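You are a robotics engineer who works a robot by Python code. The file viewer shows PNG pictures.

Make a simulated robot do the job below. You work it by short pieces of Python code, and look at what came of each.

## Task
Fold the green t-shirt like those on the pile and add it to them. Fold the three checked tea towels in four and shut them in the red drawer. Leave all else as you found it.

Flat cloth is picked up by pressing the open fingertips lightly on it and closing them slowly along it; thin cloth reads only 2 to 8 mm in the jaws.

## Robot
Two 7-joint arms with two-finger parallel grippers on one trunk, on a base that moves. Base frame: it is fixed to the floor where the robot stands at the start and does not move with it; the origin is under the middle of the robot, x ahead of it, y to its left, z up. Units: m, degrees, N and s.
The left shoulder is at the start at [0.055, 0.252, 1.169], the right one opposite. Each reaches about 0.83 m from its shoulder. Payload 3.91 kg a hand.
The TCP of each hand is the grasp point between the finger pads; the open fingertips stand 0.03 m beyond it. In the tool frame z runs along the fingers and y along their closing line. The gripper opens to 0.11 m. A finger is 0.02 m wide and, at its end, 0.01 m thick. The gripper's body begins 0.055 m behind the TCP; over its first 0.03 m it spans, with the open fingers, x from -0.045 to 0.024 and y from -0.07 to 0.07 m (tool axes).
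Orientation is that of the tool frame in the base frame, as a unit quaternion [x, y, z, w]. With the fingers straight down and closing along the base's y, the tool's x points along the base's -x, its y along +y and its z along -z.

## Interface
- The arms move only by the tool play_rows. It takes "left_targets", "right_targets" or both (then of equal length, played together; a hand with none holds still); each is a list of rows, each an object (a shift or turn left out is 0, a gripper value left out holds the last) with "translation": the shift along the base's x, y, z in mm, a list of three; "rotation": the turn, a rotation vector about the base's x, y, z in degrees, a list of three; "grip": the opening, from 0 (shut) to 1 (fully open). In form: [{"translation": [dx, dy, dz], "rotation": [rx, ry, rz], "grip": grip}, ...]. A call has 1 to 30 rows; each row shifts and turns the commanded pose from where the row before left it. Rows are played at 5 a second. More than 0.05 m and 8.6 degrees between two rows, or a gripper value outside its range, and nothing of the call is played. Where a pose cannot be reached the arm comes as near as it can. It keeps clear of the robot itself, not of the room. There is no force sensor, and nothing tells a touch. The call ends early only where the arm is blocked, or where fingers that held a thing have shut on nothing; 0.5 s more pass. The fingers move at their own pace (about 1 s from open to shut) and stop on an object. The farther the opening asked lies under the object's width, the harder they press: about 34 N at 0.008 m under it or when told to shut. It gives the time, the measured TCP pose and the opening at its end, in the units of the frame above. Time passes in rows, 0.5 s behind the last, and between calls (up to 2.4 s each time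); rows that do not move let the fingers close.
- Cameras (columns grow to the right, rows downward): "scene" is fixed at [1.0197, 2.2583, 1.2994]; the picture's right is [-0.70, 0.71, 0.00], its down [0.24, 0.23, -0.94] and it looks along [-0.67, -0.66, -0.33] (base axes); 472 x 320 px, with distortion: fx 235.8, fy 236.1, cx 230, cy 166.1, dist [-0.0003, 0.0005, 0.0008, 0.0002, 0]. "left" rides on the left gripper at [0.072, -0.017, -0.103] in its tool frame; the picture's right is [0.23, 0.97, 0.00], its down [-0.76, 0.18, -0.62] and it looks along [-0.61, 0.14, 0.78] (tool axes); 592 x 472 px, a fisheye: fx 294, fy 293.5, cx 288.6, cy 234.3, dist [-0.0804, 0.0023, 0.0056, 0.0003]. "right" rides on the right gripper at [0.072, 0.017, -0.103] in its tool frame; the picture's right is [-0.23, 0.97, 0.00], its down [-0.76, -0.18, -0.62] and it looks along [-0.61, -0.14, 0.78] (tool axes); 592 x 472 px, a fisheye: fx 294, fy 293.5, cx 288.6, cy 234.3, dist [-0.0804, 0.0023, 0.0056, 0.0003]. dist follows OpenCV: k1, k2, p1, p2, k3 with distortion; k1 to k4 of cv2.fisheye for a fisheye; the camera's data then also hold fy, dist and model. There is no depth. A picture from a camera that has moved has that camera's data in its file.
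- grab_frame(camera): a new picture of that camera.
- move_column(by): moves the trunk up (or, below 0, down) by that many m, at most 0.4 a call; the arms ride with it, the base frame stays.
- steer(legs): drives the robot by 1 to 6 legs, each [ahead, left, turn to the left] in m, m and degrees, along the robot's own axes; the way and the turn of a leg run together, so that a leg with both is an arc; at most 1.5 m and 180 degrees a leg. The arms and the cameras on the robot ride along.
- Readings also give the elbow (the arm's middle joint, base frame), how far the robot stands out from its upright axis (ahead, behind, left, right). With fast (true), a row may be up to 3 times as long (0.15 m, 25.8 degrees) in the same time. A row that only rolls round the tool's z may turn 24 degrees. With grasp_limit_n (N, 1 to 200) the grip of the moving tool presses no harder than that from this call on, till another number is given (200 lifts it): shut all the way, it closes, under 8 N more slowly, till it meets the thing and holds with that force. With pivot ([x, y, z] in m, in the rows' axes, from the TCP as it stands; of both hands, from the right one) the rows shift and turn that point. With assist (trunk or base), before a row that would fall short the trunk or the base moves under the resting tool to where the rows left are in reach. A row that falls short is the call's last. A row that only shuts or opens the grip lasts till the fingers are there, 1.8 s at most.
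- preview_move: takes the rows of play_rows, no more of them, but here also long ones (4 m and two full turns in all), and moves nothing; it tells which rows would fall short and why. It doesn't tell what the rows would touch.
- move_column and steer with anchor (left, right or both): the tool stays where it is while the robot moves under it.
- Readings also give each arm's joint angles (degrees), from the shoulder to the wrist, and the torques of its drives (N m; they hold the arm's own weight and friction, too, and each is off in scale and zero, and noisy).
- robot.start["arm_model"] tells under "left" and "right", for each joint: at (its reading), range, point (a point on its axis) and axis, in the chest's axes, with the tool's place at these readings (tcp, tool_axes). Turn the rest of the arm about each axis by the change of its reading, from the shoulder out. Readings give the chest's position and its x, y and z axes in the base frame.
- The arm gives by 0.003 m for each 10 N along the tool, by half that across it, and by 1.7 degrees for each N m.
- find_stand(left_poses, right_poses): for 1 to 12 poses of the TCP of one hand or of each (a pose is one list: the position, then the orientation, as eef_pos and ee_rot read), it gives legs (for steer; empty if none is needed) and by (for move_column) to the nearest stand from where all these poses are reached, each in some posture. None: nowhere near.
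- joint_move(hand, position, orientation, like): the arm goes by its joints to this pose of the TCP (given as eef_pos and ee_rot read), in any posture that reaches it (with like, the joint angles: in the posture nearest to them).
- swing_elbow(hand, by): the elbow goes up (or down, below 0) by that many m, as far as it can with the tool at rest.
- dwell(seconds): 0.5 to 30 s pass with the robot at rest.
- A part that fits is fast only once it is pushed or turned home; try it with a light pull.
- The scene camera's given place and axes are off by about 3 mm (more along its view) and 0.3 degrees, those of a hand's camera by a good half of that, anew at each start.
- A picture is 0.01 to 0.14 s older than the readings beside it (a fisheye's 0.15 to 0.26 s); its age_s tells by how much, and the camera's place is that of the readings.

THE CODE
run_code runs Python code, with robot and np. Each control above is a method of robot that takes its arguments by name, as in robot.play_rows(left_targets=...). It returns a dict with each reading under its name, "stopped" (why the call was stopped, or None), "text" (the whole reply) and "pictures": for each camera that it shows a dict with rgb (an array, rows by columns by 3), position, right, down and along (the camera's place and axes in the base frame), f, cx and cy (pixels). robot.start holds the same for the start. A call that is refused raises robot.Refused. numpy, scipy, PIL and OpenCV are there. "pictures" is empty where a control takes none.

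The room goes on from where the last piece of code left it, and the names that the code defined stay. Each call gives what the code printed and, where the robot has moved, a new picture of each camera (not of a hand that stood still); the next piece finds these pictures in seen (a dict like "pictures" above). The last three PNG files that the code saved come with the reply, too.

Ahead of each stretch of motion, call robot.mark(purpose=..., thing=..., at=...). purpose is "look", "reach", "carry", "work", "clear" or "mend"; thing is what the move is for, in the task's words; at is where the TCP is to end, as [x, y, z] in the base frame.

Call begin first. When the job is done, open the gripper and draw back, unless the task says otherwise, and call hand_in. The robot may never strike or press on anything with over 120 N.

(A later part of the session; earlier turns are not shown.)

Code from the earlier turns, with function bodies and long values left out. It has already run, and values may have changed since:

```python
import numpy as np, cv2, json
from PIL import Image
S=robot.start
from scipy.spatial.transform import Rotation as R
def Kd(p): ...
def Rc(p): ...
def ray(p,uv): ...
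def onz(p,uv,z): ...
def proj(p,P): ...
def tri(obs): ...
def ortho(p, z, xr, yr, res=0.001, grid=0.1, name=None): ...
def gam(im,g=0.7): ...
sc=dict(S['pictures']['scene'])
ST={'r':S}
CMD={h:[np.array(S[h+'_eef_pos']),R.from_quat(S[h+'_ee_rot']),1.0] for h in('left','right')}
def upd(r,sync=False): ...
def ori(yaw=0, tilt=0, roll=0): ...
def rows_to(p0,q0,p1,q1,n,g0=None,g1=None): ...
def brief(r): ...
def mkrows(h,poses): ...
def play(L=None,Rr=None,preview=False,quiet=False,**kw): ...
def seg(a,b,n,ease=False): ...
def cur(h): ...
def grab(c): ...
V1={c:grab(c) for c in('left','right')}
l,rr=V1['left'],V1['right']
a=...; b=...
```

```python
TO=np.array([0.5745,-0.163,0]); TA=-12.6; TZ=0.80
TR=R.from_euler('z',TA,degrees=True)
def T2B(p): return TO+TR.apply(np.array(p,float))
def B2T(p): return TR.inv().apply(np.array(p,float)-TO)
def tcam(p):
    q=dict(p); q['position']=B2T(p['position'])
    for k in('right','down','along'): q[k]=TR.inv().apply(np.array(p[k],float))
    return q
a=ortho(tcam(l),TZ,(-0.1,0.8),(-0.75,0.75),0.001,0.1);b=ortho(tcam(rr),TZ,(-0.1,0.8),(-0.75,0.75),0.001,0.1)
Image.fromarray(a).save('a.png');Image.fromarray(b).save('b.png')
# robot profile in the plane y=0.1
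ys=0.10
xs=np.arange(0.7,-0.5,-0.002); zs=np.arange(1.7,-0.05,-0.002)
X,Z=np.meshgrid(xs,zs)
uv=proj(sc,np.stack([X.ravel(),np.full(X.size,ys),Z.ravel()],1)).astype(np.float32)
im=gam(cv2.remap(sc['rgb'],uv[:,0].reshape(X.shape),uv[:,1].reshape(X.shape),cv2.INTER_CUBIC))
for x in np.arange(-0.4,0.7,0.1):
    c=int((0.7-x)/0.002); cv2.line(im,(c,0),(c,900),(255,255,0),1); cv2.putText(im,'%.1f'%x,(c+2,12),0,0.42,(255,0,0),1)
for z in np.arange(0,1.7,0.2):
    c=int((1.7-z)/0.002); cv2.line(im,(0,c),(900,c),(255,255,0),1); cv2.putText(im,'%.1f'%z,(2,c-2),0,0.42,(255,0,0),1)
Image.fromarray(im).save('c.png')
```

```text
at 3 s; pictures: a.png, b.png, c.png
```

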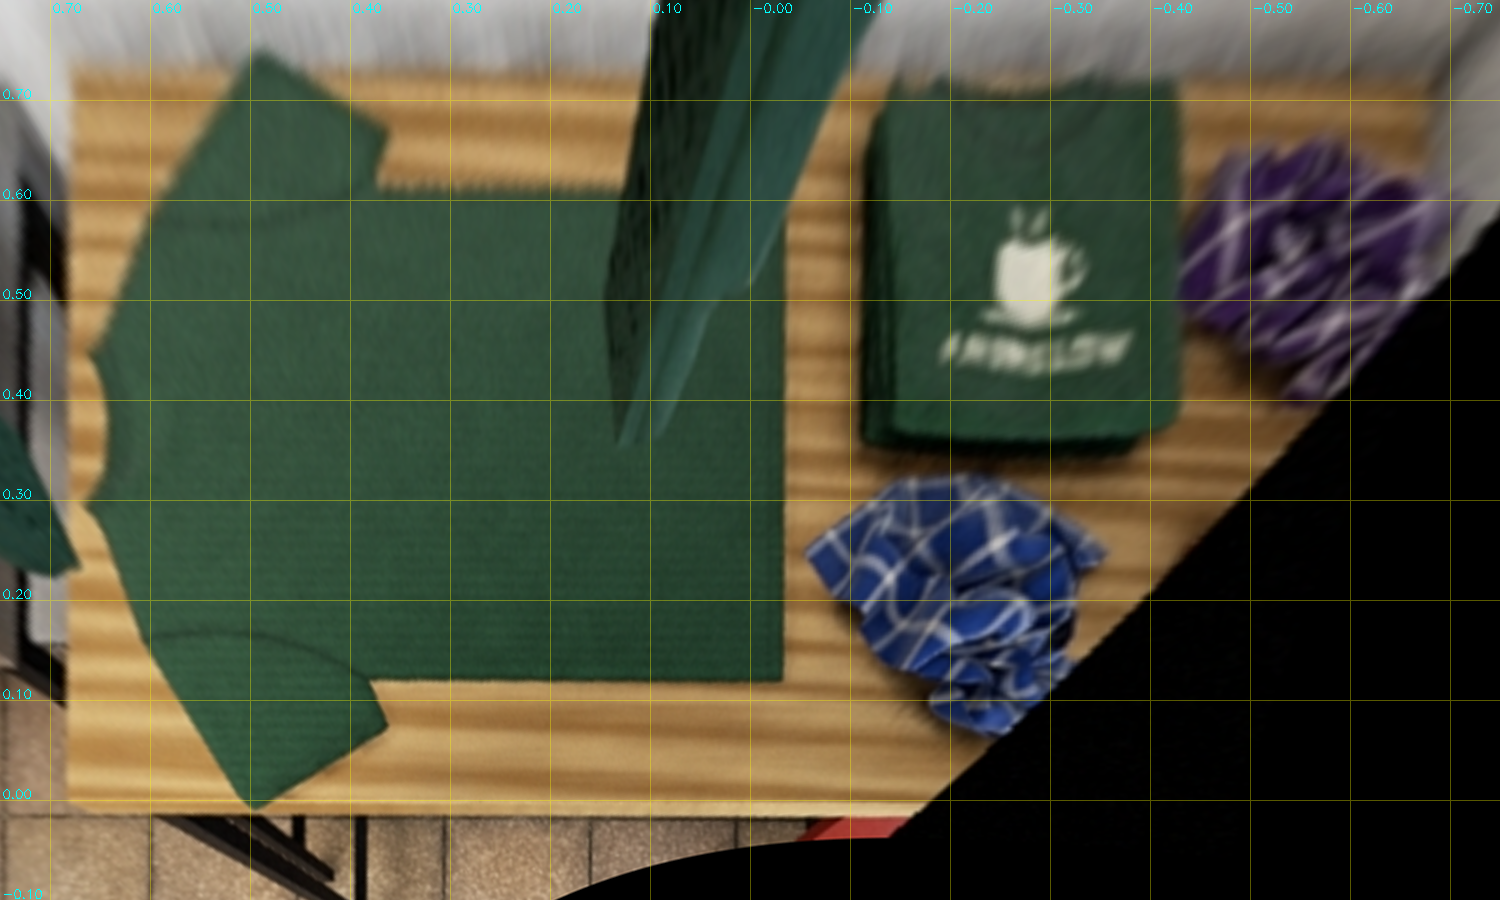

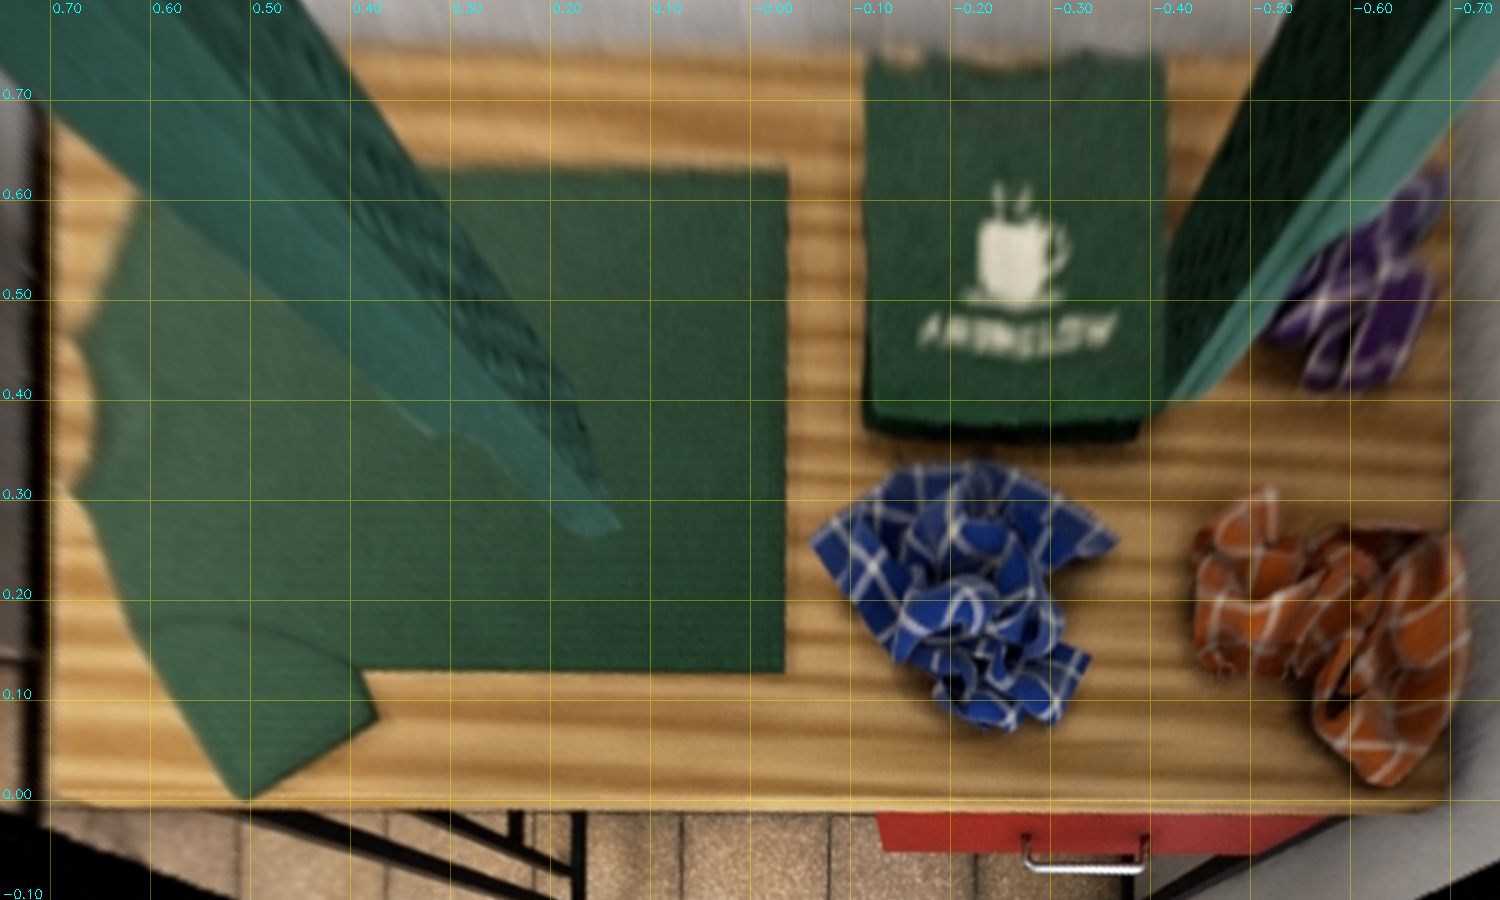

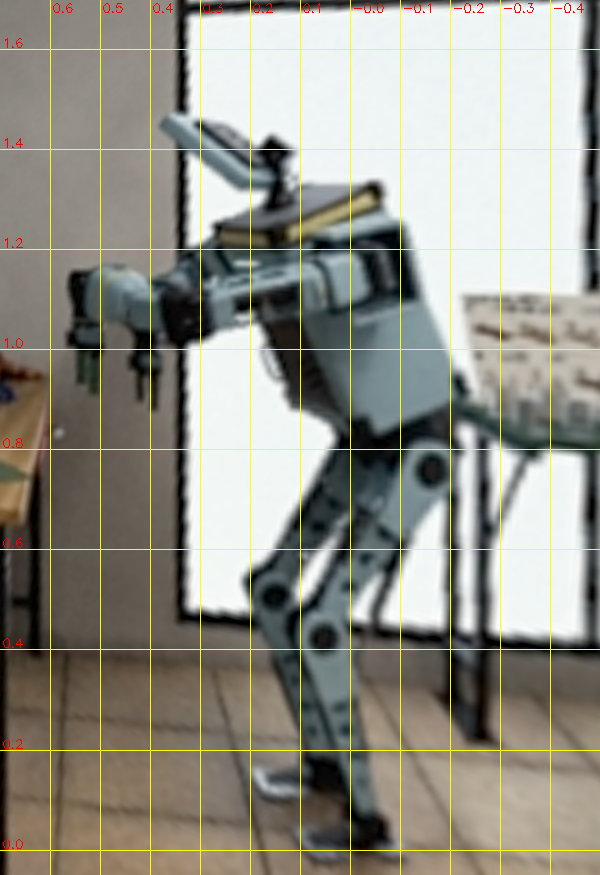

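```python
from scipy.optimize import least_squares
AM=S['arm_model']
def rotm(ax,a):
    x,y,z=ax;c,s=np.cos(a),np.sin(a);C=1-c
    return np.array([[c+x*x*C,x*y*C-z*s,x*z*C+y*s],[y*x*C+z*s,c+y*y*C,y*z*C-x*s],[z*x*C-y*s,z*y*C+x*s,c+z*z*C]])
AMn={h:dict(at=np.array(AM[h]['at']),rng=np.array(AM[h]['range']),pt=np.array(AM[h]['point']),ax=np.array(AM[h]['axis'])/np.linalg.norm(AM[h]['axis'],axis=1)[:,None],tcp=np.array(AM[h]['tcp']),ta=np.array(AM[h]['tool_axes']).T) for h in('left','right')}
def fk(h,q,full=False):
    m=AMn[h]; Rm=np.eye(3); t=np.zeros(3); pts=[];axs=[]
    for i in range(7):
        pts.append(Rm@m['pt'][i]+t); axs.append(Rm@m['ax'][i])
        Ri=rotm(m['ax'][i],np.radians(q[i]-m['at'][i]))
        t=t+Rm@(m['pt'][i]-Ri@m['pt'][i]); Rm=Rm@Ri
    if full: return Rm@m['tcp']+t,Rm@m['ta'],np.array(pts),np.array(axs)
    return Rm@m['tcp']+t,Rm@m['ta']
def chest(r=None):
    r=r or ST['r']; return np.array(r['chest position']),np.array(r['chest axes']).T
cp,cR=chest()
for h in('left','right'):
    p,Q,pts,axs=fk(h,ST['r'][h+'_joint angles'],True); print(h,cp+cR@p,ST['r'][h+'_eef_pos'],R.from_matrix(cR@Q).as_quat()); print((pts@cR.T+cp))
def ik(h,p,Rt,q0,ch=None,iters=80,margin=3):
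    cp,cR=ch or chest(); pt=cR.T@(np.array(p)-cp); Rt=cR.T@Rt.as_matrix()
    q=np.array(q0,float); lo=AMn[h]['rng'][:,0]+margin; hi=AMn[h]['rng'][:,1]-margin
    for it in range(iters):
        P,Q,pts,axs=fk(h,q,True)
        ep=pt-P; er=R.from_matrix(Rt@Q.T).as_rotvec()
        if np.linalg.norm(ep)<3e-4 and np.linalg.norm(er)<2e-3: break
        J=np.vstack([np.cross(axs,P-pts).T,0.25*axs.T]); e=np.r_[ep,0.25*er]
        free=np.ones(7,bool)
        for k in range(3):
            Jf=J*free; dq=np.degrees(Jf.T@np.linalg.solve(Jf@Jf.T+4e-4*np.eye(6),e))
            bad=((q<=lo+1e-6)&(dq<0))|((q>=hi-1e-6)&(dq>0))
            if not bad.any(): break
            free&=~bad
        s=np.abs(dq).max(); 
        if s>15: dq*=15/s
        q=np.clip(q+dq,lo,hi)
    return q,np.linalg.norm(ep),np.degrees(np.linalg.norm(er))
for tilt in(0,15,30,45,60):
    q=np.array(S['left_joint angles']); best=None
    for x in np.arange(0.4,0.9,0.01):
        q,e,er=ik('left',[x,0.25,0.825],ori(0,tilt),q)
        if e<0.002 and er<1: best=(round(x,2),q.round())
    print(tilt,best)
for u in (0.55,0.62,0.68,0.72):
  for tilt in (0,30,45):
    pq=lambda p,q: list(map(float,T2B(p)))+list(map(float,(TR*q).as_quat()))
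    r=robot.find_stand(left_poses=[pq([u,0.47,0.825],ori(0,tilt))],right_poses=[pq([u-0.08,0.0,0.825],ori(0,tilt))]); print(u,tilt,r['text'].replace('\n','; '))
```

```text
left [0.5004 0.1005 1.1995] [0.5003, 0.1003, 1.2001] [ 0.0024  0.9766 -0.0003  0.2148]
[[0.0553 0.1823 1.1688]
 [0.0553 0.2523 1.1688]
 [0.1381 0.2996 1.1985]
 [0.3421 0.3842 1.2784]
 [0.3855 0.2989 1.3159]
 [0.4206 0.1008 1.372 ]
 [0.4437 0.1007 1.3221]]
right [ 0.4207 -0.2994  1.2001] [0.4206, -0.2997, 1.2] [-0.0006  0.9761  0.0005  0.2171]
[[ 0.0553 -0.1817  1.1689]
 [ 0.0553 -0.2517  1.1689]
 [ 0.0707 -0.3373  1.218 ]
 [ 0.1322 -0.5259  1.3437]
 [ 0.2111 -0.4638  1.3654]
 [ 0.3401 -0.2997  1.3722]
 [ 0.3635 -0.2995  1.3225]]
0 (np.float64(0.68), array([ 99.,   5., -78.,  11.,  77., -77.,   6.]))
15 (np.float64(0.72), array([ 96.,  13., -79.,  28.,  72., -64.,  16.]))
30 (np.float64(0.77), array([ 96.,   5., -79.,  11.,  73., -45.,   8.]))
45 (np.float64(0.79), array([ 95.,  13., -93.,  28.,  65., -29.,  32.]))
60 (np.float64(0.81), array([  94.,    9., -111.,   21.,   38.,  -11.,   73.]))
0.55 0 legs: [[0.6, -0.075, 0.0], [0.0, 0.0, -15.0]]; by: 0.0
0.55 30 legs: [[0.6, 0.0, 0.0]]; by: 0.0
0.55 45 legs: [[0.525, 0.0, 0.0]]; by: -0.1
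0.62 0 legs: [[0.6, -0.075, 0.0], [0.0, 0.0, -15.0]]; by: 0.0
0.62 30 legs: [[0.6, 0.0, 0.0], [0.0, 0.0, -15.0]]; by: 0.0
0.62 45 legs: [[0.525, 0.0, 0.0], [0.0, 0.0, -15.0]]; by: -0.1
0.68 0 legs: None; by: None
0.68 30 legs: [[0.6, -0.075, 0.0], [0.0, 0.0, -15.0]]; by: 0.0
0.68 45 legs: [[0.6, -0.075, 0.0], [0.0, 0.0, -15.0]]; by: 0.0
0.72 0 legs: None; by: None
0.72 30 legs: [[0.6, -0.075, 0.0], [0.0, 0.0, -15.0]]; by: 0.0
0.72 45 legs: [[0.6, 0.0, 0.0], [0.0, 0.0, -15.0]]; by: 0.0
at 3 s; pictures: scene
```

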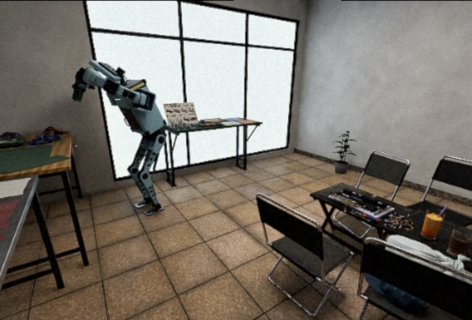

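```python
def chest_at(u,v,yaw=0):
    # chest pose in the TABLE frame for a base at (u,v,yaw)
    r=ST['r']; bx,by,bh=r['robot x, y, heading']; cp,cR=chest()
    Rb=R.from_euler('z',bh,degrees=True).as_matrix()
    lp=Rb.T@(cp-np.array([bx,by,0])); lR=Rb.T@cR
    Rn=R.from_euler('z',yaw,degrees=True).as_matrix()
    return np.array([u,v,0])+Rn@lp,Rn@lR
def chk(h,poses,ch,q0=None,verbose=True):
    q=np.array(q0 if q0 is not None else ST['r'][h+'_joint angles'],float); worst=0
    for P in poses:
        q,e,er=ik(h,P[0],P[1],q,ch)
        el=ch[0]+ch[1]@fk(h,q,True)[2][3]
        if verbose: print(h,np.round(P[0],3),q.round(),'e=%.1fmm %.1fdeg'%(e*1000,er),'elbow',el.round(2))
        worst=max(worst,e+er*0.004)
    return worst,q
ch=chest_at(-0.21,0.235)
for t0,t1 in((20,-10),(0,0)):
    chk('left',[([0.2,0.42,1.05],ori(0,20)),([0.04,0.47,0.83],ori(0,t0)),([0.235,0.47,1.0],ori(0,0)),([0.43,0.47,0.84],ori(0,t1))],ch)
chk('right',[([0.2,0.0,1.05],ori(0,20)),([0.13,0.0,0.83],ori(0,25)),([0.235,0.0,0.92],ori(0,0)),([0.34,0.0,0.84],ori(0,-25))],ch)
```

```text
left [0.2  0.42 1.05] [120.  50. -84. 135.  81. -93.  84.] e=0.0mm 0.0deg elbow [0.08 0.72 1.2 ]
left [0.04 0.47 0.83] [  79.   59. -104.  141.   28.  -80.   92.] e=59.1mm 4.8deg elbow [0.   0.76 1.05]
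left [0.235 0.47  1.   ] [111.  53. -84. 116.  91. -95.  64.] e=0.0mm 0.0deg elbow [0.07 0.73 1.16]
left [0.43 0.47 0.84] [100.  14. -89.  31.  88. -87.  18.] e=0.1mm 0.0deg elbow [0.17 0.54 1.09]
left [0.2  0.42 1.05] [120.  50. -84. 135.  81. -93.  84.] e=0.0mm 0.0deg elbow [0.08 0.72 1.2 ]
left [0.04 0.47 0.83] [  89.   61. -102.  141.   58.  -79.   84.] e=19.3mm 2.8deg elbow [0.01 0.76 1.08]
left [0.235 0.47  1.   ] [113.  53. -86. 116.  92. -94.  64.] e=0.2mm 0.0deg elbow [0.07 0.73 1.17]
left [0.43 0.47 0.84] [100.  24. -91.  53.  84. -78.  30.] e=0.0mm 0.0deg elbow [0.15 0.59 1.1 ]
right [0.2  0.   1.05] [-12. 133.  40. 136.  91. -58.  78.] e=0.1mm 0.0deg elbow [ 0.   -0.25  1.35]
right [0.13 0.   0.83] [-53. 139.  30. 141.  25. -63. 122.] e=5.4mm 0.4deg elbow [ 0.1  -0.23  1.2 ]
right [0.235 0.    0.92 ] [-34. 144.  37. 115. 104. -51.  61.] e=0.1mm 0.0deg elbow [ 0.09 -0.2   1.3 ]
right [0.34 0.   0.84] [-63. 144.  61.  79. 114. -76.  35.] e=49.0mm 8.3deg elbow [ 0.13 -0.19  1.17]
at 3 s; pictures: none, as the robot has not moved
```

```python
QN=np.array([80,35,-65,90,70,-80,45.])
for bu,bv in((-0.24,0.235),(-0.24,0.17),(-0.23,0.12),(-0.22,0.10)):
    ch=chest_at(bu,bv); print('base',bu,bv)
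    chk('left',[([0.025,0.475,0.83],ori(15,0)),([0.235,0.475,1.0],ori(0,0)),([0.445,0.475,0.84],ori(-15,5))],ch,QN)
    chk('right',[([0.13,0.0,0.83],ori(0,20)),([0.235,0.0,0.92],ori(0,0)),([0.34,0.0,0.84],ori(0,-20))],ch,QN)
```

```text
base -0.24 0.235
left [0.025 0.475 0.83 ] [ 60.  62. -69. 141.  55. -91.  90.] e=10.8mm 1.6deg elbow [-0.06  0.76  1.03]
left [0.235 0.475 1.   ] [  92.   46.  -58.  110.   80. -110.   58.] e=0.1mm 0.0deg elbow [0.06 0.71 1.09]
left [0.445 0.475 0.84 ] [ 94.  15. -66.  35.  64. -80.   3.] e=0.1mm 0.0deg elbow [0.13 0.55 1.07]
right [0.13 0.   0.83] [ 66.  58. -74. 136.  37. -84.  75.] e=0.0mm 0.0deg elbow [-0.05 -0.29  1.03]
right [0.235 0.    0.92 ] [  87.   46.  -65.  108.   74. -100.   57.] e=0.2mm 0.0deg elbow [ 0.04 -0.24  1.07]
right [0.34 0.   0.84] [  92.   20.  -72.   48.   77. -102.   26.] e=0.0mm 0.0deg elbow [ 0.12 -0.11  1.06]
base -0.24 0.17
left [0.025 0.475 0.83 ] [ 57.  77. -67. 141.  58. -80.  80.] e=7.0mm 1.0deg elbow [-0.11  0.74  1.09]
left [0.235 0.475 1.   ] [  89.   54.  -55.  109.   81. -109.   49.] e=0.1mm 0.0deg elbow [0.02 0.68 1.1 ]
left [0.445 0.475 0.84 ] [ 94.  20. -63.  33.  64. -80.  -5.] e=0.1mm 0.0deg elbow [0.12 0.51 1.07]
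right [0.13 0.   0.83] [ 70.  46. -78. 133.  35. -92.  81.] e=0.0mm 0.0deg elbow [-0.  -0.3  1. ]
right [0.235 0.    0.92 ] [  87.   36.  -66.  106.   71. -102.   63.] e=0.1mm 0.0deg elbow [ 0.07 -0.26  1.05]
right [0.34 0.   0.84] [  93.   12.  -71.   44.   76. -102.   30.] e=0.0mm 0.0deg elbow [ 0.13 -0.13  1.06]
base -0.23 0.12
left [0.025 0.475 0.83 ] [ 55.  88. -68. 141.  59. -69.  73.] e=1.8mm 0.3deg elbow [-0.14  0.7   1.14]
left [0.235 0.475 1.   ] [  85.   61.  -50.  109.   82. -108.   42.] e=0.0mm 0.0deg elbow [-0.    0.65  1.1 ]
left [0.445 0.475 0.84 ] [ 92.  25. -60.  36.  63. -81.  -8.] e=0.1mm 0.0deg elbow [0.12 0.49 1.07]
right [0.13 0.   0.83] [ 71.  36. -81. 132.  33. -98.  86.] e=0.0mm 0.0deg elbow [ 0.04 -0.31  0.98]
right [0.235 0.    0.92 ] [  87.   29.  -66.  105.   69. -105.   69.] e=0.1mm 0.0deg elbow [ 0.1  -0.27  1.04]
right [0.34 0.   0.84] [  92.    8.  -70.   45.   75. -102.   35.] e=0.0mm 0.0deg elbow [ 0.14 -0.15  1.05]
base -0.22 0.1
left [0.025 0.475 0.83 ] [ 54.  93. -69. 141.  60. -64.  71.] e=0.9mm 0.1deg elbow [-0.15  0.68  1.17]
left [0.235 0.475 1.   ] [  83.   64.  -48.  110.   82. -107.   40.] e=0.0mm 0.0deg elbow [-0.01  0.64  1.1 ]
left [0.445 0.475 0.84 ] [ 90.  29. -58.  40.  62. -82.  -8.] e=0.3mm 0.0deg elbow [0.12 0.49 1.06]
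right [0.13 0.   0.83] [  71.   32.  -82.  131.   32. -101.   89.] e=0.0mm 0.0deg elbow [ 0.06 -0.31  0.97]
right [0.235 0.    0.92 ] [  86.   26.  -66.  106.   68. -106.   72.] e=0.1mm 0.0deg elbow [ 0.12 -0.27  1.03]
right [0.34 0.   0.84] [  91.    7.  -70.   48.   74. -103.   39.] e=0.3mm 0.0deg elbow [ 0.15 -0.17  1.05]
at 3 s; pictures: none, as the robot has not moved
```

```python
def baseT():
    bx,by,bh=ST['r']['robot x, y, heading']; p=B2T([bx,by,0]); return np.array([p[0],p[1],bh-TA])
def leg_to(u,v,yaw=0,frm=None):
    b=baseT() if frm is None else np.array(frm); th=np.radians(yaw-b[2])
    d=R.from_euler('z',-np.radians(b[2])-th/2).apply([u-b[0],v-b[1],0])
    if abs(th)>1e-3: d*= (th/2)/np.sin(th/2)
    return [float(d[0]),float(d[1]),float(np.degrees(th))]
def goto(u,v,yaw=0,**kw):
    r=robot.steer(legs=[leg_to(u,v,yaw)],**kw); upd(r,True); brief(r); print('baseT',baseT())
    if r['stopped']: print(r['text'])
    return r
def tpos(h): return B2T(ST['r'][h+'_eef_pos'])
robot.mark(purpose='reach',thing='green t-shirt, near sleeve and hem corner',at=T2B([0.025,0.475,0.83]).tolist())
print(leg_to(-0.245,0.20))
r=goto(-0.245,0.20)
V2={c:grab(c) for c in('left','right')}
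a=ortho(tcam(V2['left']),TZ,(-0.1,0.8),(-0.75,0.75),0.001,0.1);b=ortho(tcam(V2['right']),TZ,(-0.1,0.8),(-0.75,0.75),0.001,0.1)
Image.fromarray(a).save('a.png');Image.fromarray(b).save('b.png')
```

```text
[0.3686481270071169, 0.12512168672153662, -12.9]
t=5.8 stopped=None base=[0.3848, 0.0824, -12.3] chest=[0.4178, 0.0744, 1.177]
 left p=[0.8919 0.0702 1.1995] w=0.1101 q=[133.3, 28.3, -78.4, 103.3, 87.8, -99.9, 74.1] elbow=[0.799, 0.382, 1.279] err=[0. 0. 0.]
 right p=[ 0.7257 -0.3021  1.2002] w=0.1101 q=[6.2, 120.9, 45.5, 124.3, 108.2, -76.6, 53.8] elbow=[0.394, -0.4599, 1.3439] err=[0. 0. 0.]
baseT [-0.2387  0.1981  0.3   ]
at 6 s; pictures: scene, right, left, a.png, b.png
```

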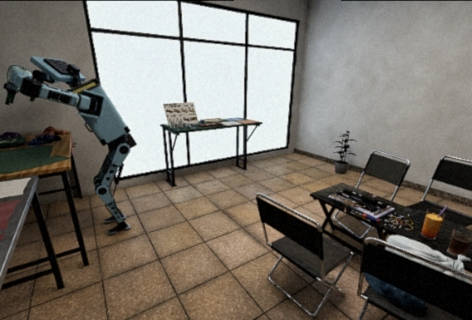

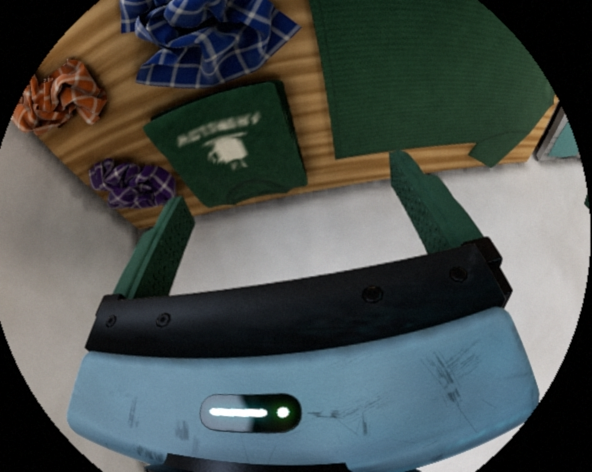

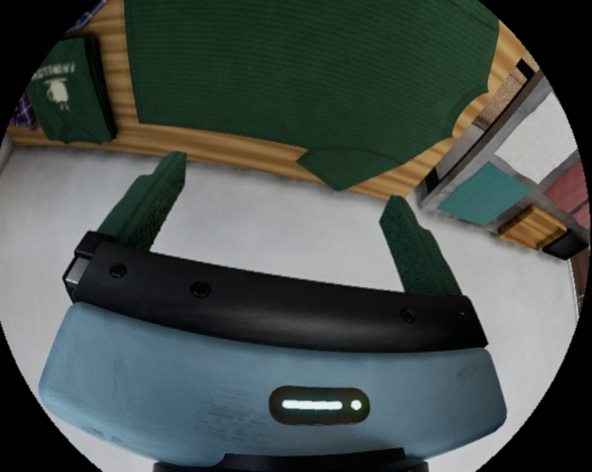

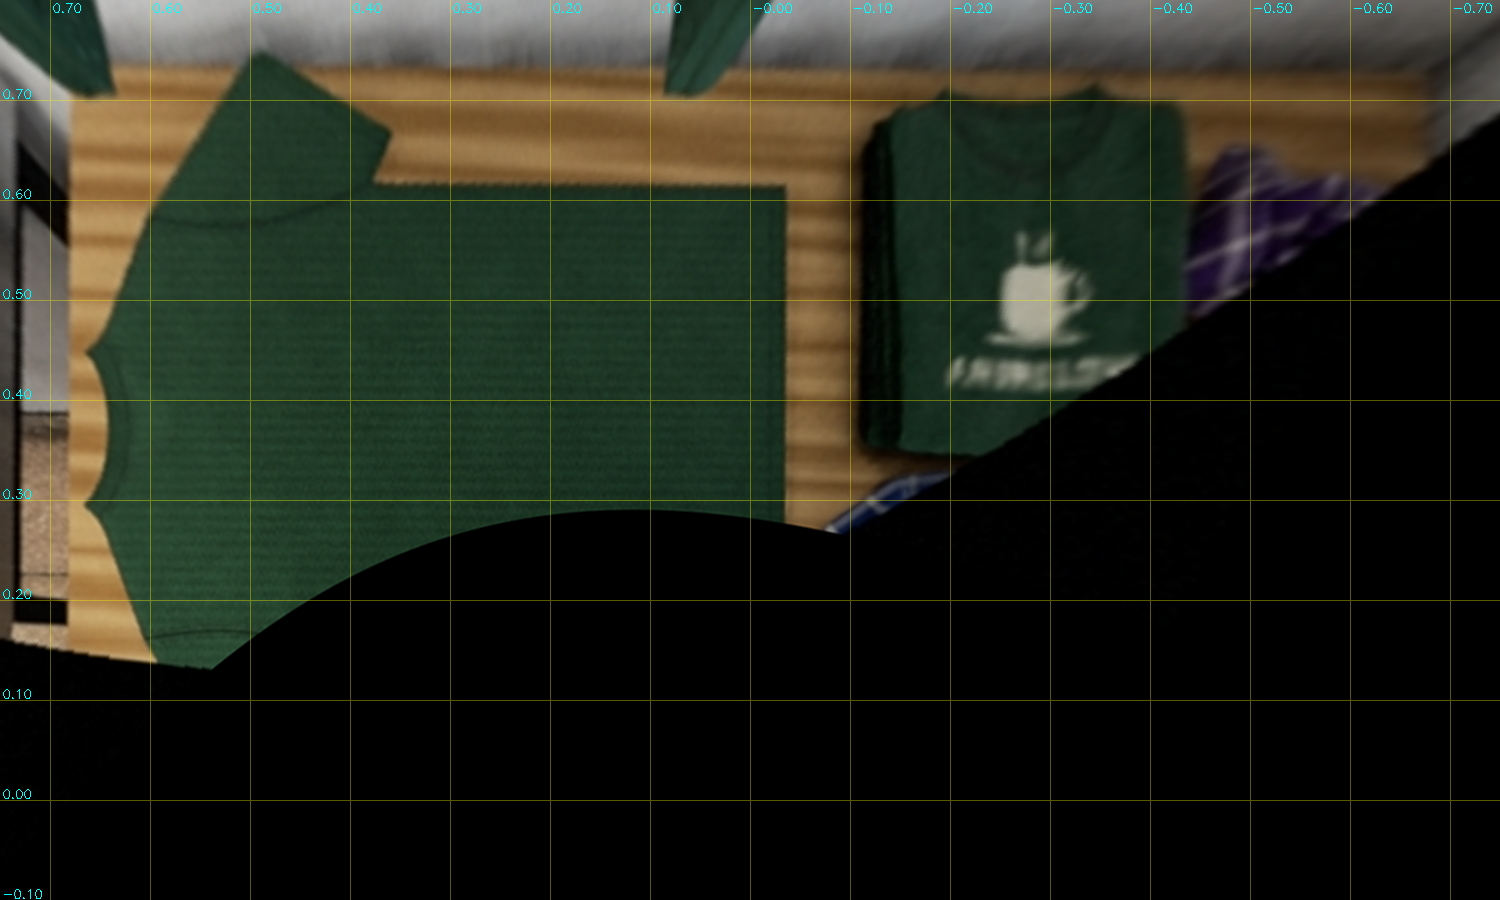

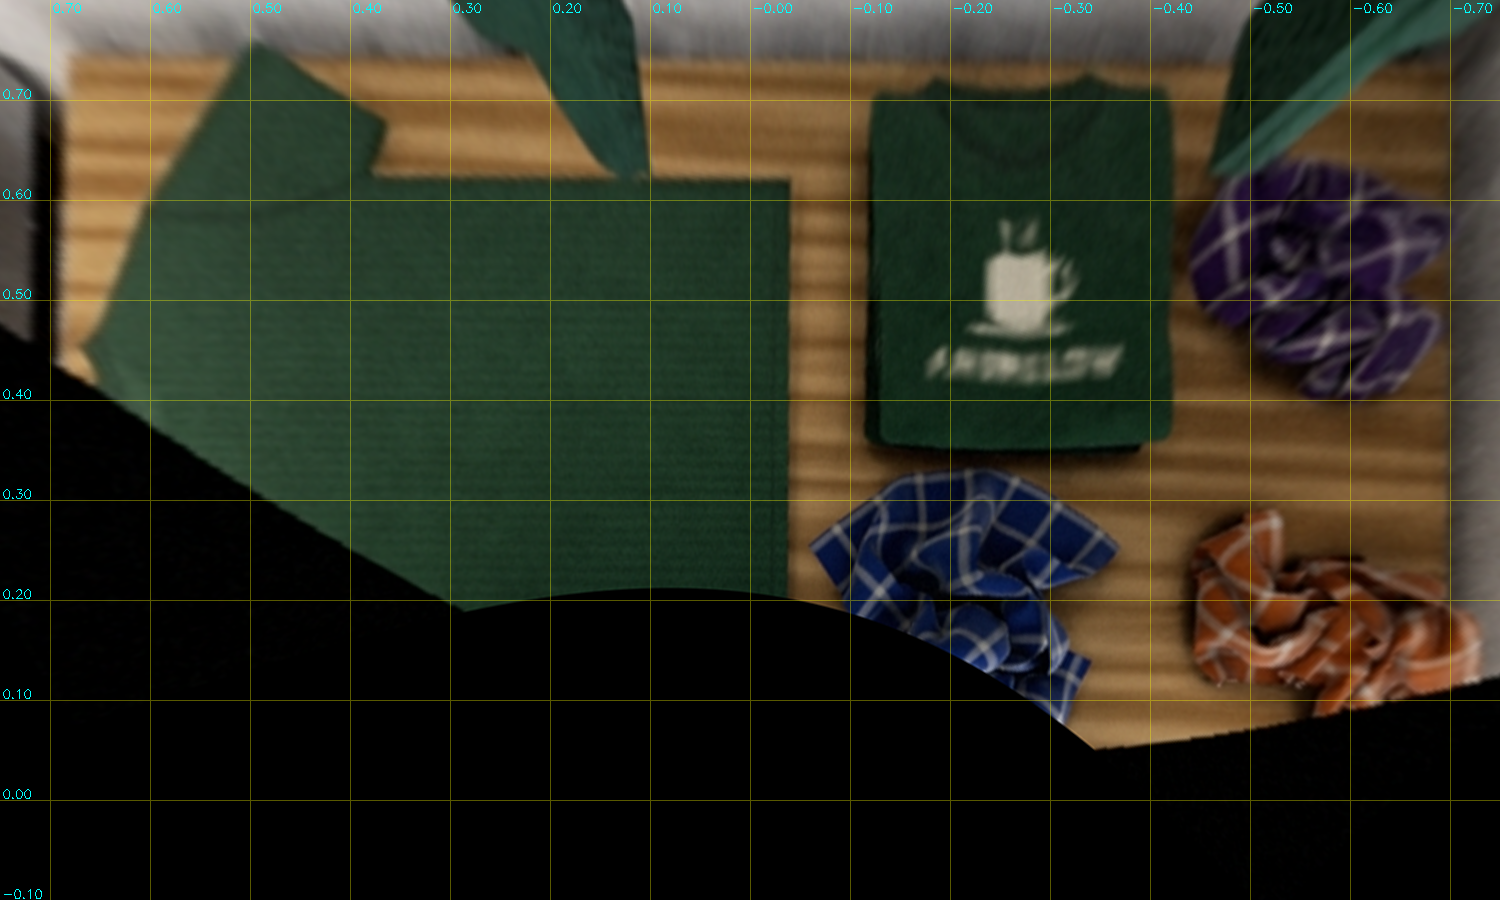

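```python
ims=[ortho(tcam(p),0.83,(0.25,0.8),(-0.5,-0.03),0.001,0.05) for p in(V1['right'],V2['right'],V2['left'])]
Image.fromarray(gam(np.hstack(ims),0.65)).save('a.png')
def P(u,v,z,yaw=0,tilt=0,g=None,roll=0):
    return (T2B([u,v,z]),TR*ori(yaw,tilt,roll),None if g is None else g/0.11)
def nrows(a,b,step=0.035,rs=6.5):
    return int(max(1,np.ceil(np.linalg.norm(np.array(a[0])-b[0])/step),np.ceil((b[1]*a[1].inv()).magnitude()*180/np.pi/rs)))
def go(L=None,Rr=None,step=0.035,n=None,**kw):
    ns=[nrows(cur(h),t,step) for h,t in(('left',L),('right',Rr)) if t is not None]; n=n or max(ns)
    return play(seg(cur('left'),L,n,True) if L else None,seg(cur('right'),Rr,n,True) if Rr else None,**kw)
gl=P(0.03,0.478,0.875,15,0,0.05); gr=P(0.135,0.0,0.875,0,20,0.05)
go(gl,gr,preview=True)
```

```text
PREVIEW left hand would fall short: row 10, 11, 12, 13 (row 10: joint 4 at its end (1 is at the shoulder); short by 0.033 m and 2.0 degrees; the last pose is in reach with the trunk moved by 0.05 m; with assist the robot looks for a place from which the rows are in reach)
at 6 s; pictures: scene, a.png
```

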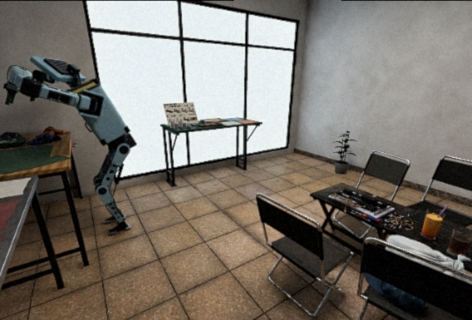

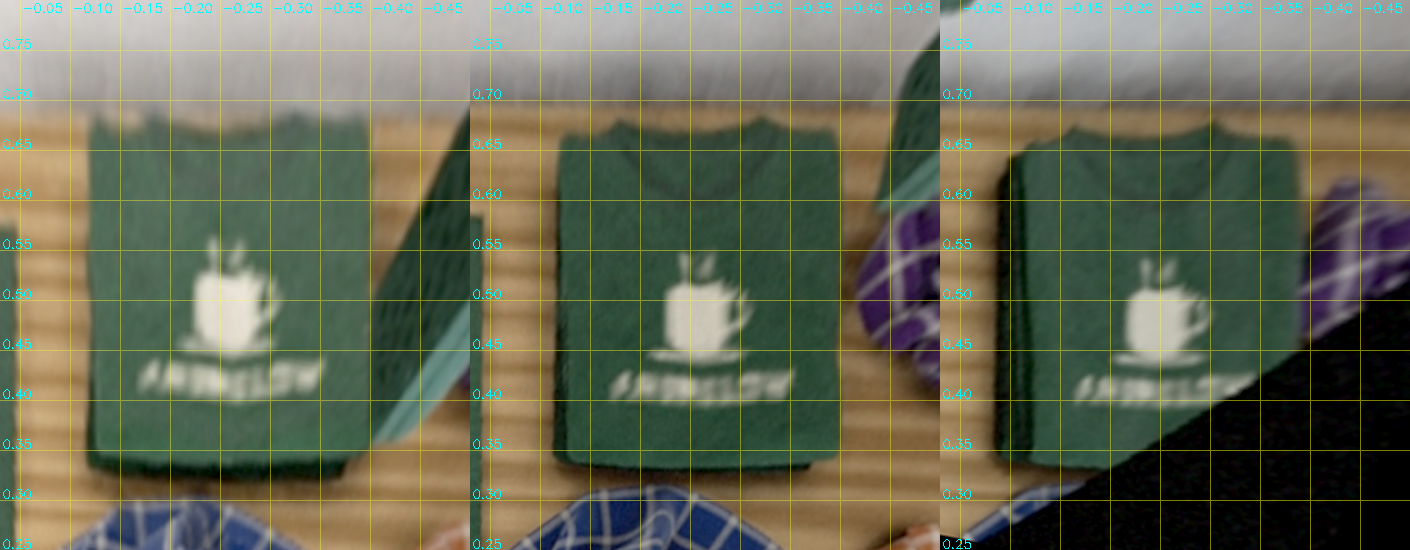

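```python
def fold_path(p0,p1,h,n,zend,yaw0=0,yaw1=0,t0=0,t1=0,ease=True,g=None):
    out=[]
    for i in range(1,n+1):
        s=i/n
        if ease: s=0.6*s+0.4*(3*s*s-2*s**3)
        a=np.pi*s; w=(1-np.cos(a))/2
        xy=np.array(p0[:2])+(np.array(p1[:2])-np.array(p0[:2]))*w
        z=p0[2]+(zend-p0[2])*w+h*np.sin(a)
        out.append(P(xy[0],xy[1],z,yaw0+(yaw1-yaw0)*w,t0+(t1-t0)*w,g))
    return out
for t0 in(-8,-14):
    gl=P(0.03,0.478,0.865,15,t0-4,0.05); gr=P(0.135,0.0,0.865,0,15,0.05)
    Lp=seg(cur('left'),gl,8)+[P(0.03,0.478,0.83,15,t0)]+fold_path((0.03,0.478,0.83),(0.436,0.478),0.16,12,0.84,15,-15,t0,0)
    Rp=seg(cur('right'),gr,8)+[P(0.135,0.0,0.83,0,15)]+fold_path((0.135,0.0,0.83),(0.331,0.0),0.085,12,0.84,0,0,15,-20)
    play(Lp,Rp,preview=True)
```

```text
PREVIEW right hand would fall short: row 17, 18, 19, 20, 21 (row 17: joint 1, 2 at its end (1 is at the shoulder); short by 0.006 m and 1.0 degrees; another posture of the arm reaches the last pose; with assist the robot looks for a place from which the rows are in reach)
PREVIEW right hand would fall short: row 17, 18, 19, 20, 21 (row 17: joint 1, 2 at its end (1 is at the shoulder); short by 0.006 m and 1.0 degrees; another posture of the arm reaches the last pose; with assist the robot looks for a place from which the rows are in reach)
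at 6 s; pictures: scene
```

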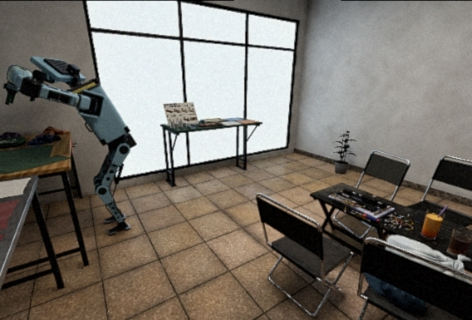

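```python
def jmove(h,pose,like):
    q,e,er=ik(h,pose[0],pose[1],like)
    r=robot.joint_move(hand=h,position=[float(x) for x in pose[0]],orientation=[float(x) for x in pose[1].as_quat()],like=[float(x) for x in q])
    upd(r); CMD[h][0]=np.array(r[h+'_eef_pos']);CMD[h][1]=R.from_quat(r[h+'_ee_rot']); brief(r)
    if r['stopped']: print(r['text'])
    return r
robot.mark(purpose='reach',thing='green t-shirt, near hem corner',at=T2B([0.135,0.0,0.83]).tolist())
r=jmove('right',P(0.15,0.0,0.95,0,12),[70,45,-72,130,50,-95,75])
```

```text
t=11.1 stopped=None base=[0.385, 0.0825, -12.3] chest=[0.4174, 0.0744, 1.1767]
 left p=[0.8914 0.0702 1.1999] w=0.1101 q=[133.3, 28.3, -78.4, 103.3, 87.8, -99.9, 74.1] elbow=[0.7991, 0.3821, 1.278] err=[-0.5  0.   0.4]
 right p=[ 0.721  -0.1958  0.9499] w=0.1101 q=[-28.0, 143.8, 38.8, 134.4, 81.3, -50.6, 91.1] elbow=[0.568, -0.4039, 1.324] err=[0. 0. 0.]
at 11 s; pictures: scene, right
```

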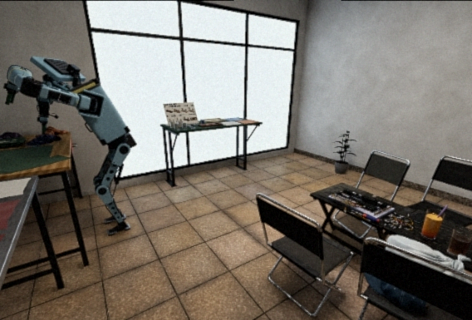

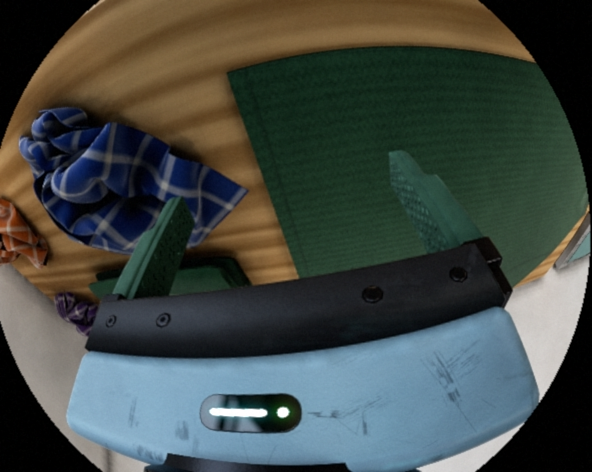

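```python
print(ST['r']['text'])
pose=P(0.15,0.0,0.95,0,12)
print(ik('right',pose[0],pose[1],[70,45,-72,130,50,-95,75]))
def selfmotion(h,q,steps=60,d=1,stepdeg=6):
    q=np.array(q,float); p0,Q0=fk(h,q); prev=None; cp,cR=chest(); out=[]
    for i in range(steps):
        Pp,Q,pts,axs=fk(h,q,True); J=np.vstack([np.cross(axs,Pp-pts).T,0.25*axs.T])
        n=np.linalg.svd(J)[2][-1]
        if prev is None:
            z0=(cp+cR@pts[3])[2]; z1=(cp+cR@fk(h,q+n,True)[2][3])[2]
            if (z1-z0)*d<0: n=-n
        elif n@prev<0: n=-n
        prev=n; q=q+n*stepdeg
        for k in range(4):
            Pp,Q,pts,axs=fk(h,q,True); J=np.vstack([np.cross(axs,Pp-pts).T,0.25*axs.T])
            q=q+np.degrees(np.linalg.pinv(J)@np.r_[p0-Pp,0.25*R.from_matrix(Q0@Q.T).as_rotvec()])
        out.append((q.copy(),B2T(cp+cR@fk(h,q,True)[2][3])))
    return out
for q,e in selfmotion('right',ST['r']['right_joint angles'],48,-1)[::3]: print(q.round(),e.round(2))
```

```text
clock: 11.1
left_eef_pos: [0.8914, 0.0702, 1.1999]
left_ee_rot: [0.11, 0.97, -0.024, 0.213]
left_width: 0.1101
left_joint angles: [133.3, 28.3, -78.4, 103.3, 87.8, -99.9, 74.1]
left_joint torques: [16.0, -1.66, 7.52, -0.62, -0.65, 0.18, -0.13]
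left_elbow: [0.7991, 0.3821, 1.278]
right_eef_pos: [0.721, -0.1958, 0.9499]
right_ee_rot: [0.106, 0.989, -0.01, 0.105]
right_width: 0.1101
right_joint angles: [-28.0, 143.8, 38.8, 134.4, 81.3, -50.6, 91.1]
right_joint torques: [14.49, 3.23, 6.11, -0.52, -0.07, -0.12, -0.06]
right_elbow: [0.568, -0.4039, 1.324]
trunk travel left (down, up): [-0.43, 0.085]
robot x, y, heading: [0.385, 0.0825, -12.3]
stands out: [0.52, 0.28, 0.45, 0.51]
chest position: [0.4174, 0.0744, 1.1767]
chest axes: [[0.8945, -0.2014, -0.3992], [0.2197, 0.9756, 0.0], [0.3895, -0.0877, 0.9168]]
(array([  81.4647,   48.018 ,  -61.2298,  134.366 ,   65.1146, -104.3657,   75.6941]), np.float64(5.764272511631775e-06), np.float64(0.0011141164105466785))
[-31. 141.  42. 134.  81. -54.  90.] [ 0.05 -0.25  1.31]
[-39. 135.  53. 134.  78. -63.  88.] [ 0.05 -0.27  1.27]
[-49. 131.  64. 134.  76. -72.  86.] [ 0.04 -0.29  1.23]
[-60. 129.  76. 134.  74. -79.  84.] [ 0.04 -0.3   1.19]
[-71. 128.  88. 134.  72. -86.  82.] [ 0.04 -0.3   1.15]
[-82. 128. 100. 134.  70. -93.  80.] [ 0.03 -0.3   1.11]
[ -92.  130.  112.  134.   67. -100.   77.] [ 0.03 -0.29  1.08]
[-103.  133.  123.  134.   64. -107.   74.] [ 0.02 -0.28  1.04]
[-112.  139.  134.  134.   59. -115.   69.] [ 0.01 -0.26  1.  ]
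[-119.  145.  143.  134.   53. -123.   63.] [ 0.   -0.23  0.96]
[-125.  153.  151.  134.   45. -130.   55.] [-0.01 -0.19  0.92]
[-129.  160.  157.  134.   36. -136.   46.] [-0.02 -0.15  0.9 ]
[-132.  168.  161.  134.   25. -140.   35.] [-0.02 -0.12  0.88]
[-134.  174.  165.  134.   14. -143.   24.] [-0.03 -0.08  0.87]
[-135.  181.  169.  134.    2. -144.   12.] [-0.04 -0.04  0.87]
[-136.  187.  172.  134.  -10. -143.    1.] [-0.05 -0.01  0.87]
at 11 s; pictures: none, as the robot has not moved
```

```python
def jpath(h,qa,qb,n=10):
    cp,cR=chest()
    for t in np.linspace(0,1,n+1):
        q=np.array(qa)*(1-t)+np.array(qb)*t; p,Q,pts,_=fk(h,q,True)
        print(q.round(),B2T(cp+cR@p).round(3),'dir',TR.inv().apply(cR@Q[:,2]).round(2),'elb',B2T(cp+cR@pts[3]).round(2))
qa=ST['r']['right_joint angles']
jpath('right',qa,[81.5,48,-61,134,65,-104,76])
# where is the singular (elbow straight out) posture near the present hand place?
for u,v,z in((0.12,-0.15,0.95),(0.12,-0.2,0.95),(0.15,-0.2,1.0),(0.1,-0.12,0.95),(0.08,-0.12,0.95)):
    pose=P(u,v,z,0,5); q,e,er=ik('right',pose[0],pose[1],qa); print((u,v,z),q.round(),e)
    for q2,el in selfmotion('right',q,30,-1)[::5]: print('    ',q2.round(),el.round(2))
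```

```text
[-28. 144.  39. 134.  81. -51.  91.] [ 0.15 -0.    0.95] dir [ 0.21  0.   -0.98] elb [ 0.05 -0.24  1.32]
[-17. 134.  29. 134.  80. -56.  90.] [ 0.171 -0.088  0.979] dir [ 0.28 -0.12 -0.95] elb [-0.01 -0.28  1.34]
[ -6. 125.  19. 134.  78. -61.  88.] [ 0.168 -0.159  0.997] dir [ 0.3  -0.21 -0.93] elb [-0.07 -0.32  1.33]
[  5. 115.   9. 134.  76. -67.  87.] [ 0.151 -0.209  0.998] dir [ 0.28 -0.23 -0.93] elb [-0.11 -0.35  1.3 ]
[ 16. 105.  -1. 134.  75. -72.  85.] [ 0.134 -0.232  0.985] dir [ 0.25 -0.21 -0.94] elb [-0.15 -0.38  1.25]
[ 27.  96. -11. 134.  73. -77.  84.] [ 0.123 -0.228  0.963] dir [ 0.22 -0.15 -0.96] elb [-0.16 -0.39  1.2 ]
[ 38.  86. -21. 134.  72. -83.  82.] [ 0.122 -0.203  0.942] dir [ 0.2  -0.07 -0.98] elb [-0.15 -0.39  1.14]
[ 49.  77. -31. 134.  70. -88.  81.] [ 0.128 -0.16   0.928] dir [ 0.18 -0.   -0.98] elb [-0.13 -0.38  1.1 ]
[ 60.  67. -41. 134.  68. -93.  79.] [ 0.139 -0.107  0.925] dir [ 0.17  0.04 -0.99] elb [-0.08 -0.35  1.06]
[ 71.  58. -51. 134.  67. -99.  78.] [ 0.148 -0.052  0.934] dir [ 0.17  0.05 -0.98] elb [-0.03 -0.32  1.05]
[  82.   48.  -61.  134.   65. -104.   76.] [0.153 0.    0.951] dir [ 0.21  0.01 -0.98] elb [ 0.03 -0.28  1.05]
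(0.12, -0.15, 0.95) [ -9. 115.  17. 134.  89. -60.  56.] 1.374826878922361e-05
     [-11. 112.  20. 134.  88. -63.  56.] [-0.09 -0.36  1.27]
     [-27. 104.  41. 134.  85. -73.  55.] [-0.1  -0.37  1.21]
     [-47. 101.  63. 134.  83. -79.  54.] [-0.1  -0.38  1.19]
     [-67. 100.  84. 134.  82. -83.  54.] [-0.1  -0.38  1.16]
     [-87. 100. 106. 134.  80. -86.  53.] [-0.1  -0.38  1.15]
     [-107.  102.  128.  134.   79.  -91.   52.] [-0.11 -0.38  1.12]
(0.12, -0.2, 0.95) [  3. 105.   7. 130.  88. -67.  44.] 4.145596515844265e-05
     [  1. 102.  10. 130.  87. -70.  44.] [-0.13 -0.38  1.23]
     [-16.  95.  32. 130.  84. -78.  44.] [-0.14 -0.38  1.19]
     [-37.  93.  53. 130.  83. -80.  43.] [-0.14 -0.39  1.18]
     [-57.  93.  75. 130.  83. -81.  43.] [-0.14 -0.39  1.17]
     [-78.  93.  96. 130.  83. -82.  43.] [-0.14 -0.39  1.16]
     [-99.  93. 118. 130.  82. -84.  43.] [-0.14 -0.39  1.16]
(0.15, -0.2, 1.0) [  1. 109.  17. 124.  98. -71.  40.] 5.298987821215634e-05
     [ -2. 107.  21. 124.  96. -73.  41.] [-0.12 -0.37  1.25]
     [-19. 100.  42. 124.  93. -81.  41.] [-0.12 -0.38  1.21]
     [-39.  98.  64. 124.  91. -86.  41.] [-0.12 -0.38  1.19]
     [-59.  97.  86. 124.  89. -89.  41.] [-0.12 -0.38  1.18]
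     [-80.  98. 108. 124.  88. -91.  41.] [-0.12 -0.38  1.16]
     [-100.   99.  130.  124.   86.  -95.   41.] [-0.11 -0.38  1.14]
(0.1, -0.12, 0.95) [-11. 118.  19. 139.  87. -58.  65.] 0.00026525535666659095
     [-14. 116.  23. 139.  86. -61.  64.] [-0.07 -0.35  1.28]
     [-30. 107.  43. 139.  83. -73.  63.] [-0.08 -0.37  1.22]
     [-49. 103.  65. 139.  82. -79.  62.] [-0.09 -0.37  1.19]
     [-69. 102.  86. 139.  80. -84.  62.] [-0.09 -0.37  1.16]
     [-89. 102. 108. 139.  79. -88.  61.] [-0.09 -0.37  1.14]
     [-109.  105.  130.  139.   78.  -94.   60.] [-0.09 -0.37  1.11]
(0.08, -0.12, 0.95) [ -9. 118.  16. 141.  87. -58.  64.] 0.006788094621132123
     [-11. 115.  20. 141.  86. -62.  64.] [-0.08 -0.35  1.28]
     [-27. 105.  40. 141.  84. -73.  63.] [-0.09 -0.37  1.22]
     [-46. 101.  61. 141.  82. -79.  62.] [-0.1  -0.38  1.19]
     [-66. 100.  83. 141.  81. -83.  62.] [-0.1  -0.38  1.17]
     [-87. 100. 105. 141.  80. -87.  61.] [-0.1  -0.38  1.15]
     [-107.  102.  126.  141.   79.  -92.   60.] [-0.1  -0.37  1.12]
at 11 s; pictures: none, as the robot has not moved
```

```python
pose=P(0.12,-0.17,0.985,-5,10)
q,e,er=ik('right',pose[0],pose[1],[48,78,-28,134,74,-88,70]); print(q,e)
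jpath('right',qa,q,6)
robot.mark(purpose='reach',thing='green t-shirt, near hem corner',at=T2B([0.135,0.0,0.83]).tolist())
r=jmove('right',pose,q)
V3={'right':grab('right')}
gl=P(0.03,0.478,0.865,15,-12,0.05); gr=P(0.135,0.0,0.865,0,15,0.05)
Lp=seg(cur('left'),gl,8)+[P(0.03,0.478,0.83,15,-8)]+fold_path((0.03,0.478,0.83),(0.436,0.478),0.16,12,0.84,15,-15,-8,0)
Rp=seg(cur('right'),gr,8)+[P(0.135,0.0,0.83,0,15)]+fold_path((0.135,0.0,0.83),(0.331,0.0),0.085,12,0.84,0,0,15,-20)
play(Lp,Rp,preview=True)
```

```text
[ 53.6022  80.5267 -25.5219 135.9786  79.5588 -93.4641  54.2254] 6.176899422172597e-05
[-28. 144.  39. 134.  81. -51.  91.] [ 0.15 -0.    0.95] dir [ 0.21  0.   -0.98] elb [ 0.05 -0.24  1.32]
[-14. 133.  28. 135.  81. -58.  85.] [ 0.171 -0.097  0.99 ] dir [ 0.29 -0.15 -0.95] elb [-0.02 -0.29  1.34]
[ -1. 123.  17. 135.  81. -65.  79.] [ 0.161 -0.171  1.016] dir [ 0.3  -0.23 -0.93] elb [-0.08 -0.33  1.33]
[ 13. 112.   7. 135.  80. -72.  73.] [ 0.139 -0.215  1.02 ] dir [ 0.27 -0.24 -0.93] elb [-0.13 -0.36  1.29]
[ 26. 102.  -4. 135.  80. -79.  67.] [ 0.122 -0.226  1.009] dir [ 0.23 -0.18 -0.96] elb [-0.16 -0.38  1.24]
[ 40.  91. -15. 136.  80. -86.  60.] [ 0.115 -0.208  0.994] dir [ 0.2  -0.1  -0.98] elb [-0.16 -0.39  1.18]
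[ 54.  81. -26. 136.  80. -93.  54.] [ 0.12  -0.17   0.985] dir [ 0.17 -0.02 -0.98] elb [-0.13 -0.38  1.12]
t=15.4 stopped=None base=[0.385, 0.0824, -12.3] chest=[0.4175, 0.0744, 1.1766]
 left p=[0.8914 0.0701 1.1998] w=0.1101 q=[133.5, 28.3, -78.6, 103.3, 87.9, -99.7, 74.1] elbow=[0.7991, 0.3821, 1.2789] err=[-0.5 -0.1  0.3]
 right p=[ 0.6539 -0.355   0.9848] w=0.1101 q=[52.9, 80.3, -24.7, 136.1, 79.4, -93.9, 54.3] elbow=[0.364, -0.5059, 1.1221] err=[0. 0. 0.]
PREVIEW every row is in reach
at 15 s; pictures: scene, right
```

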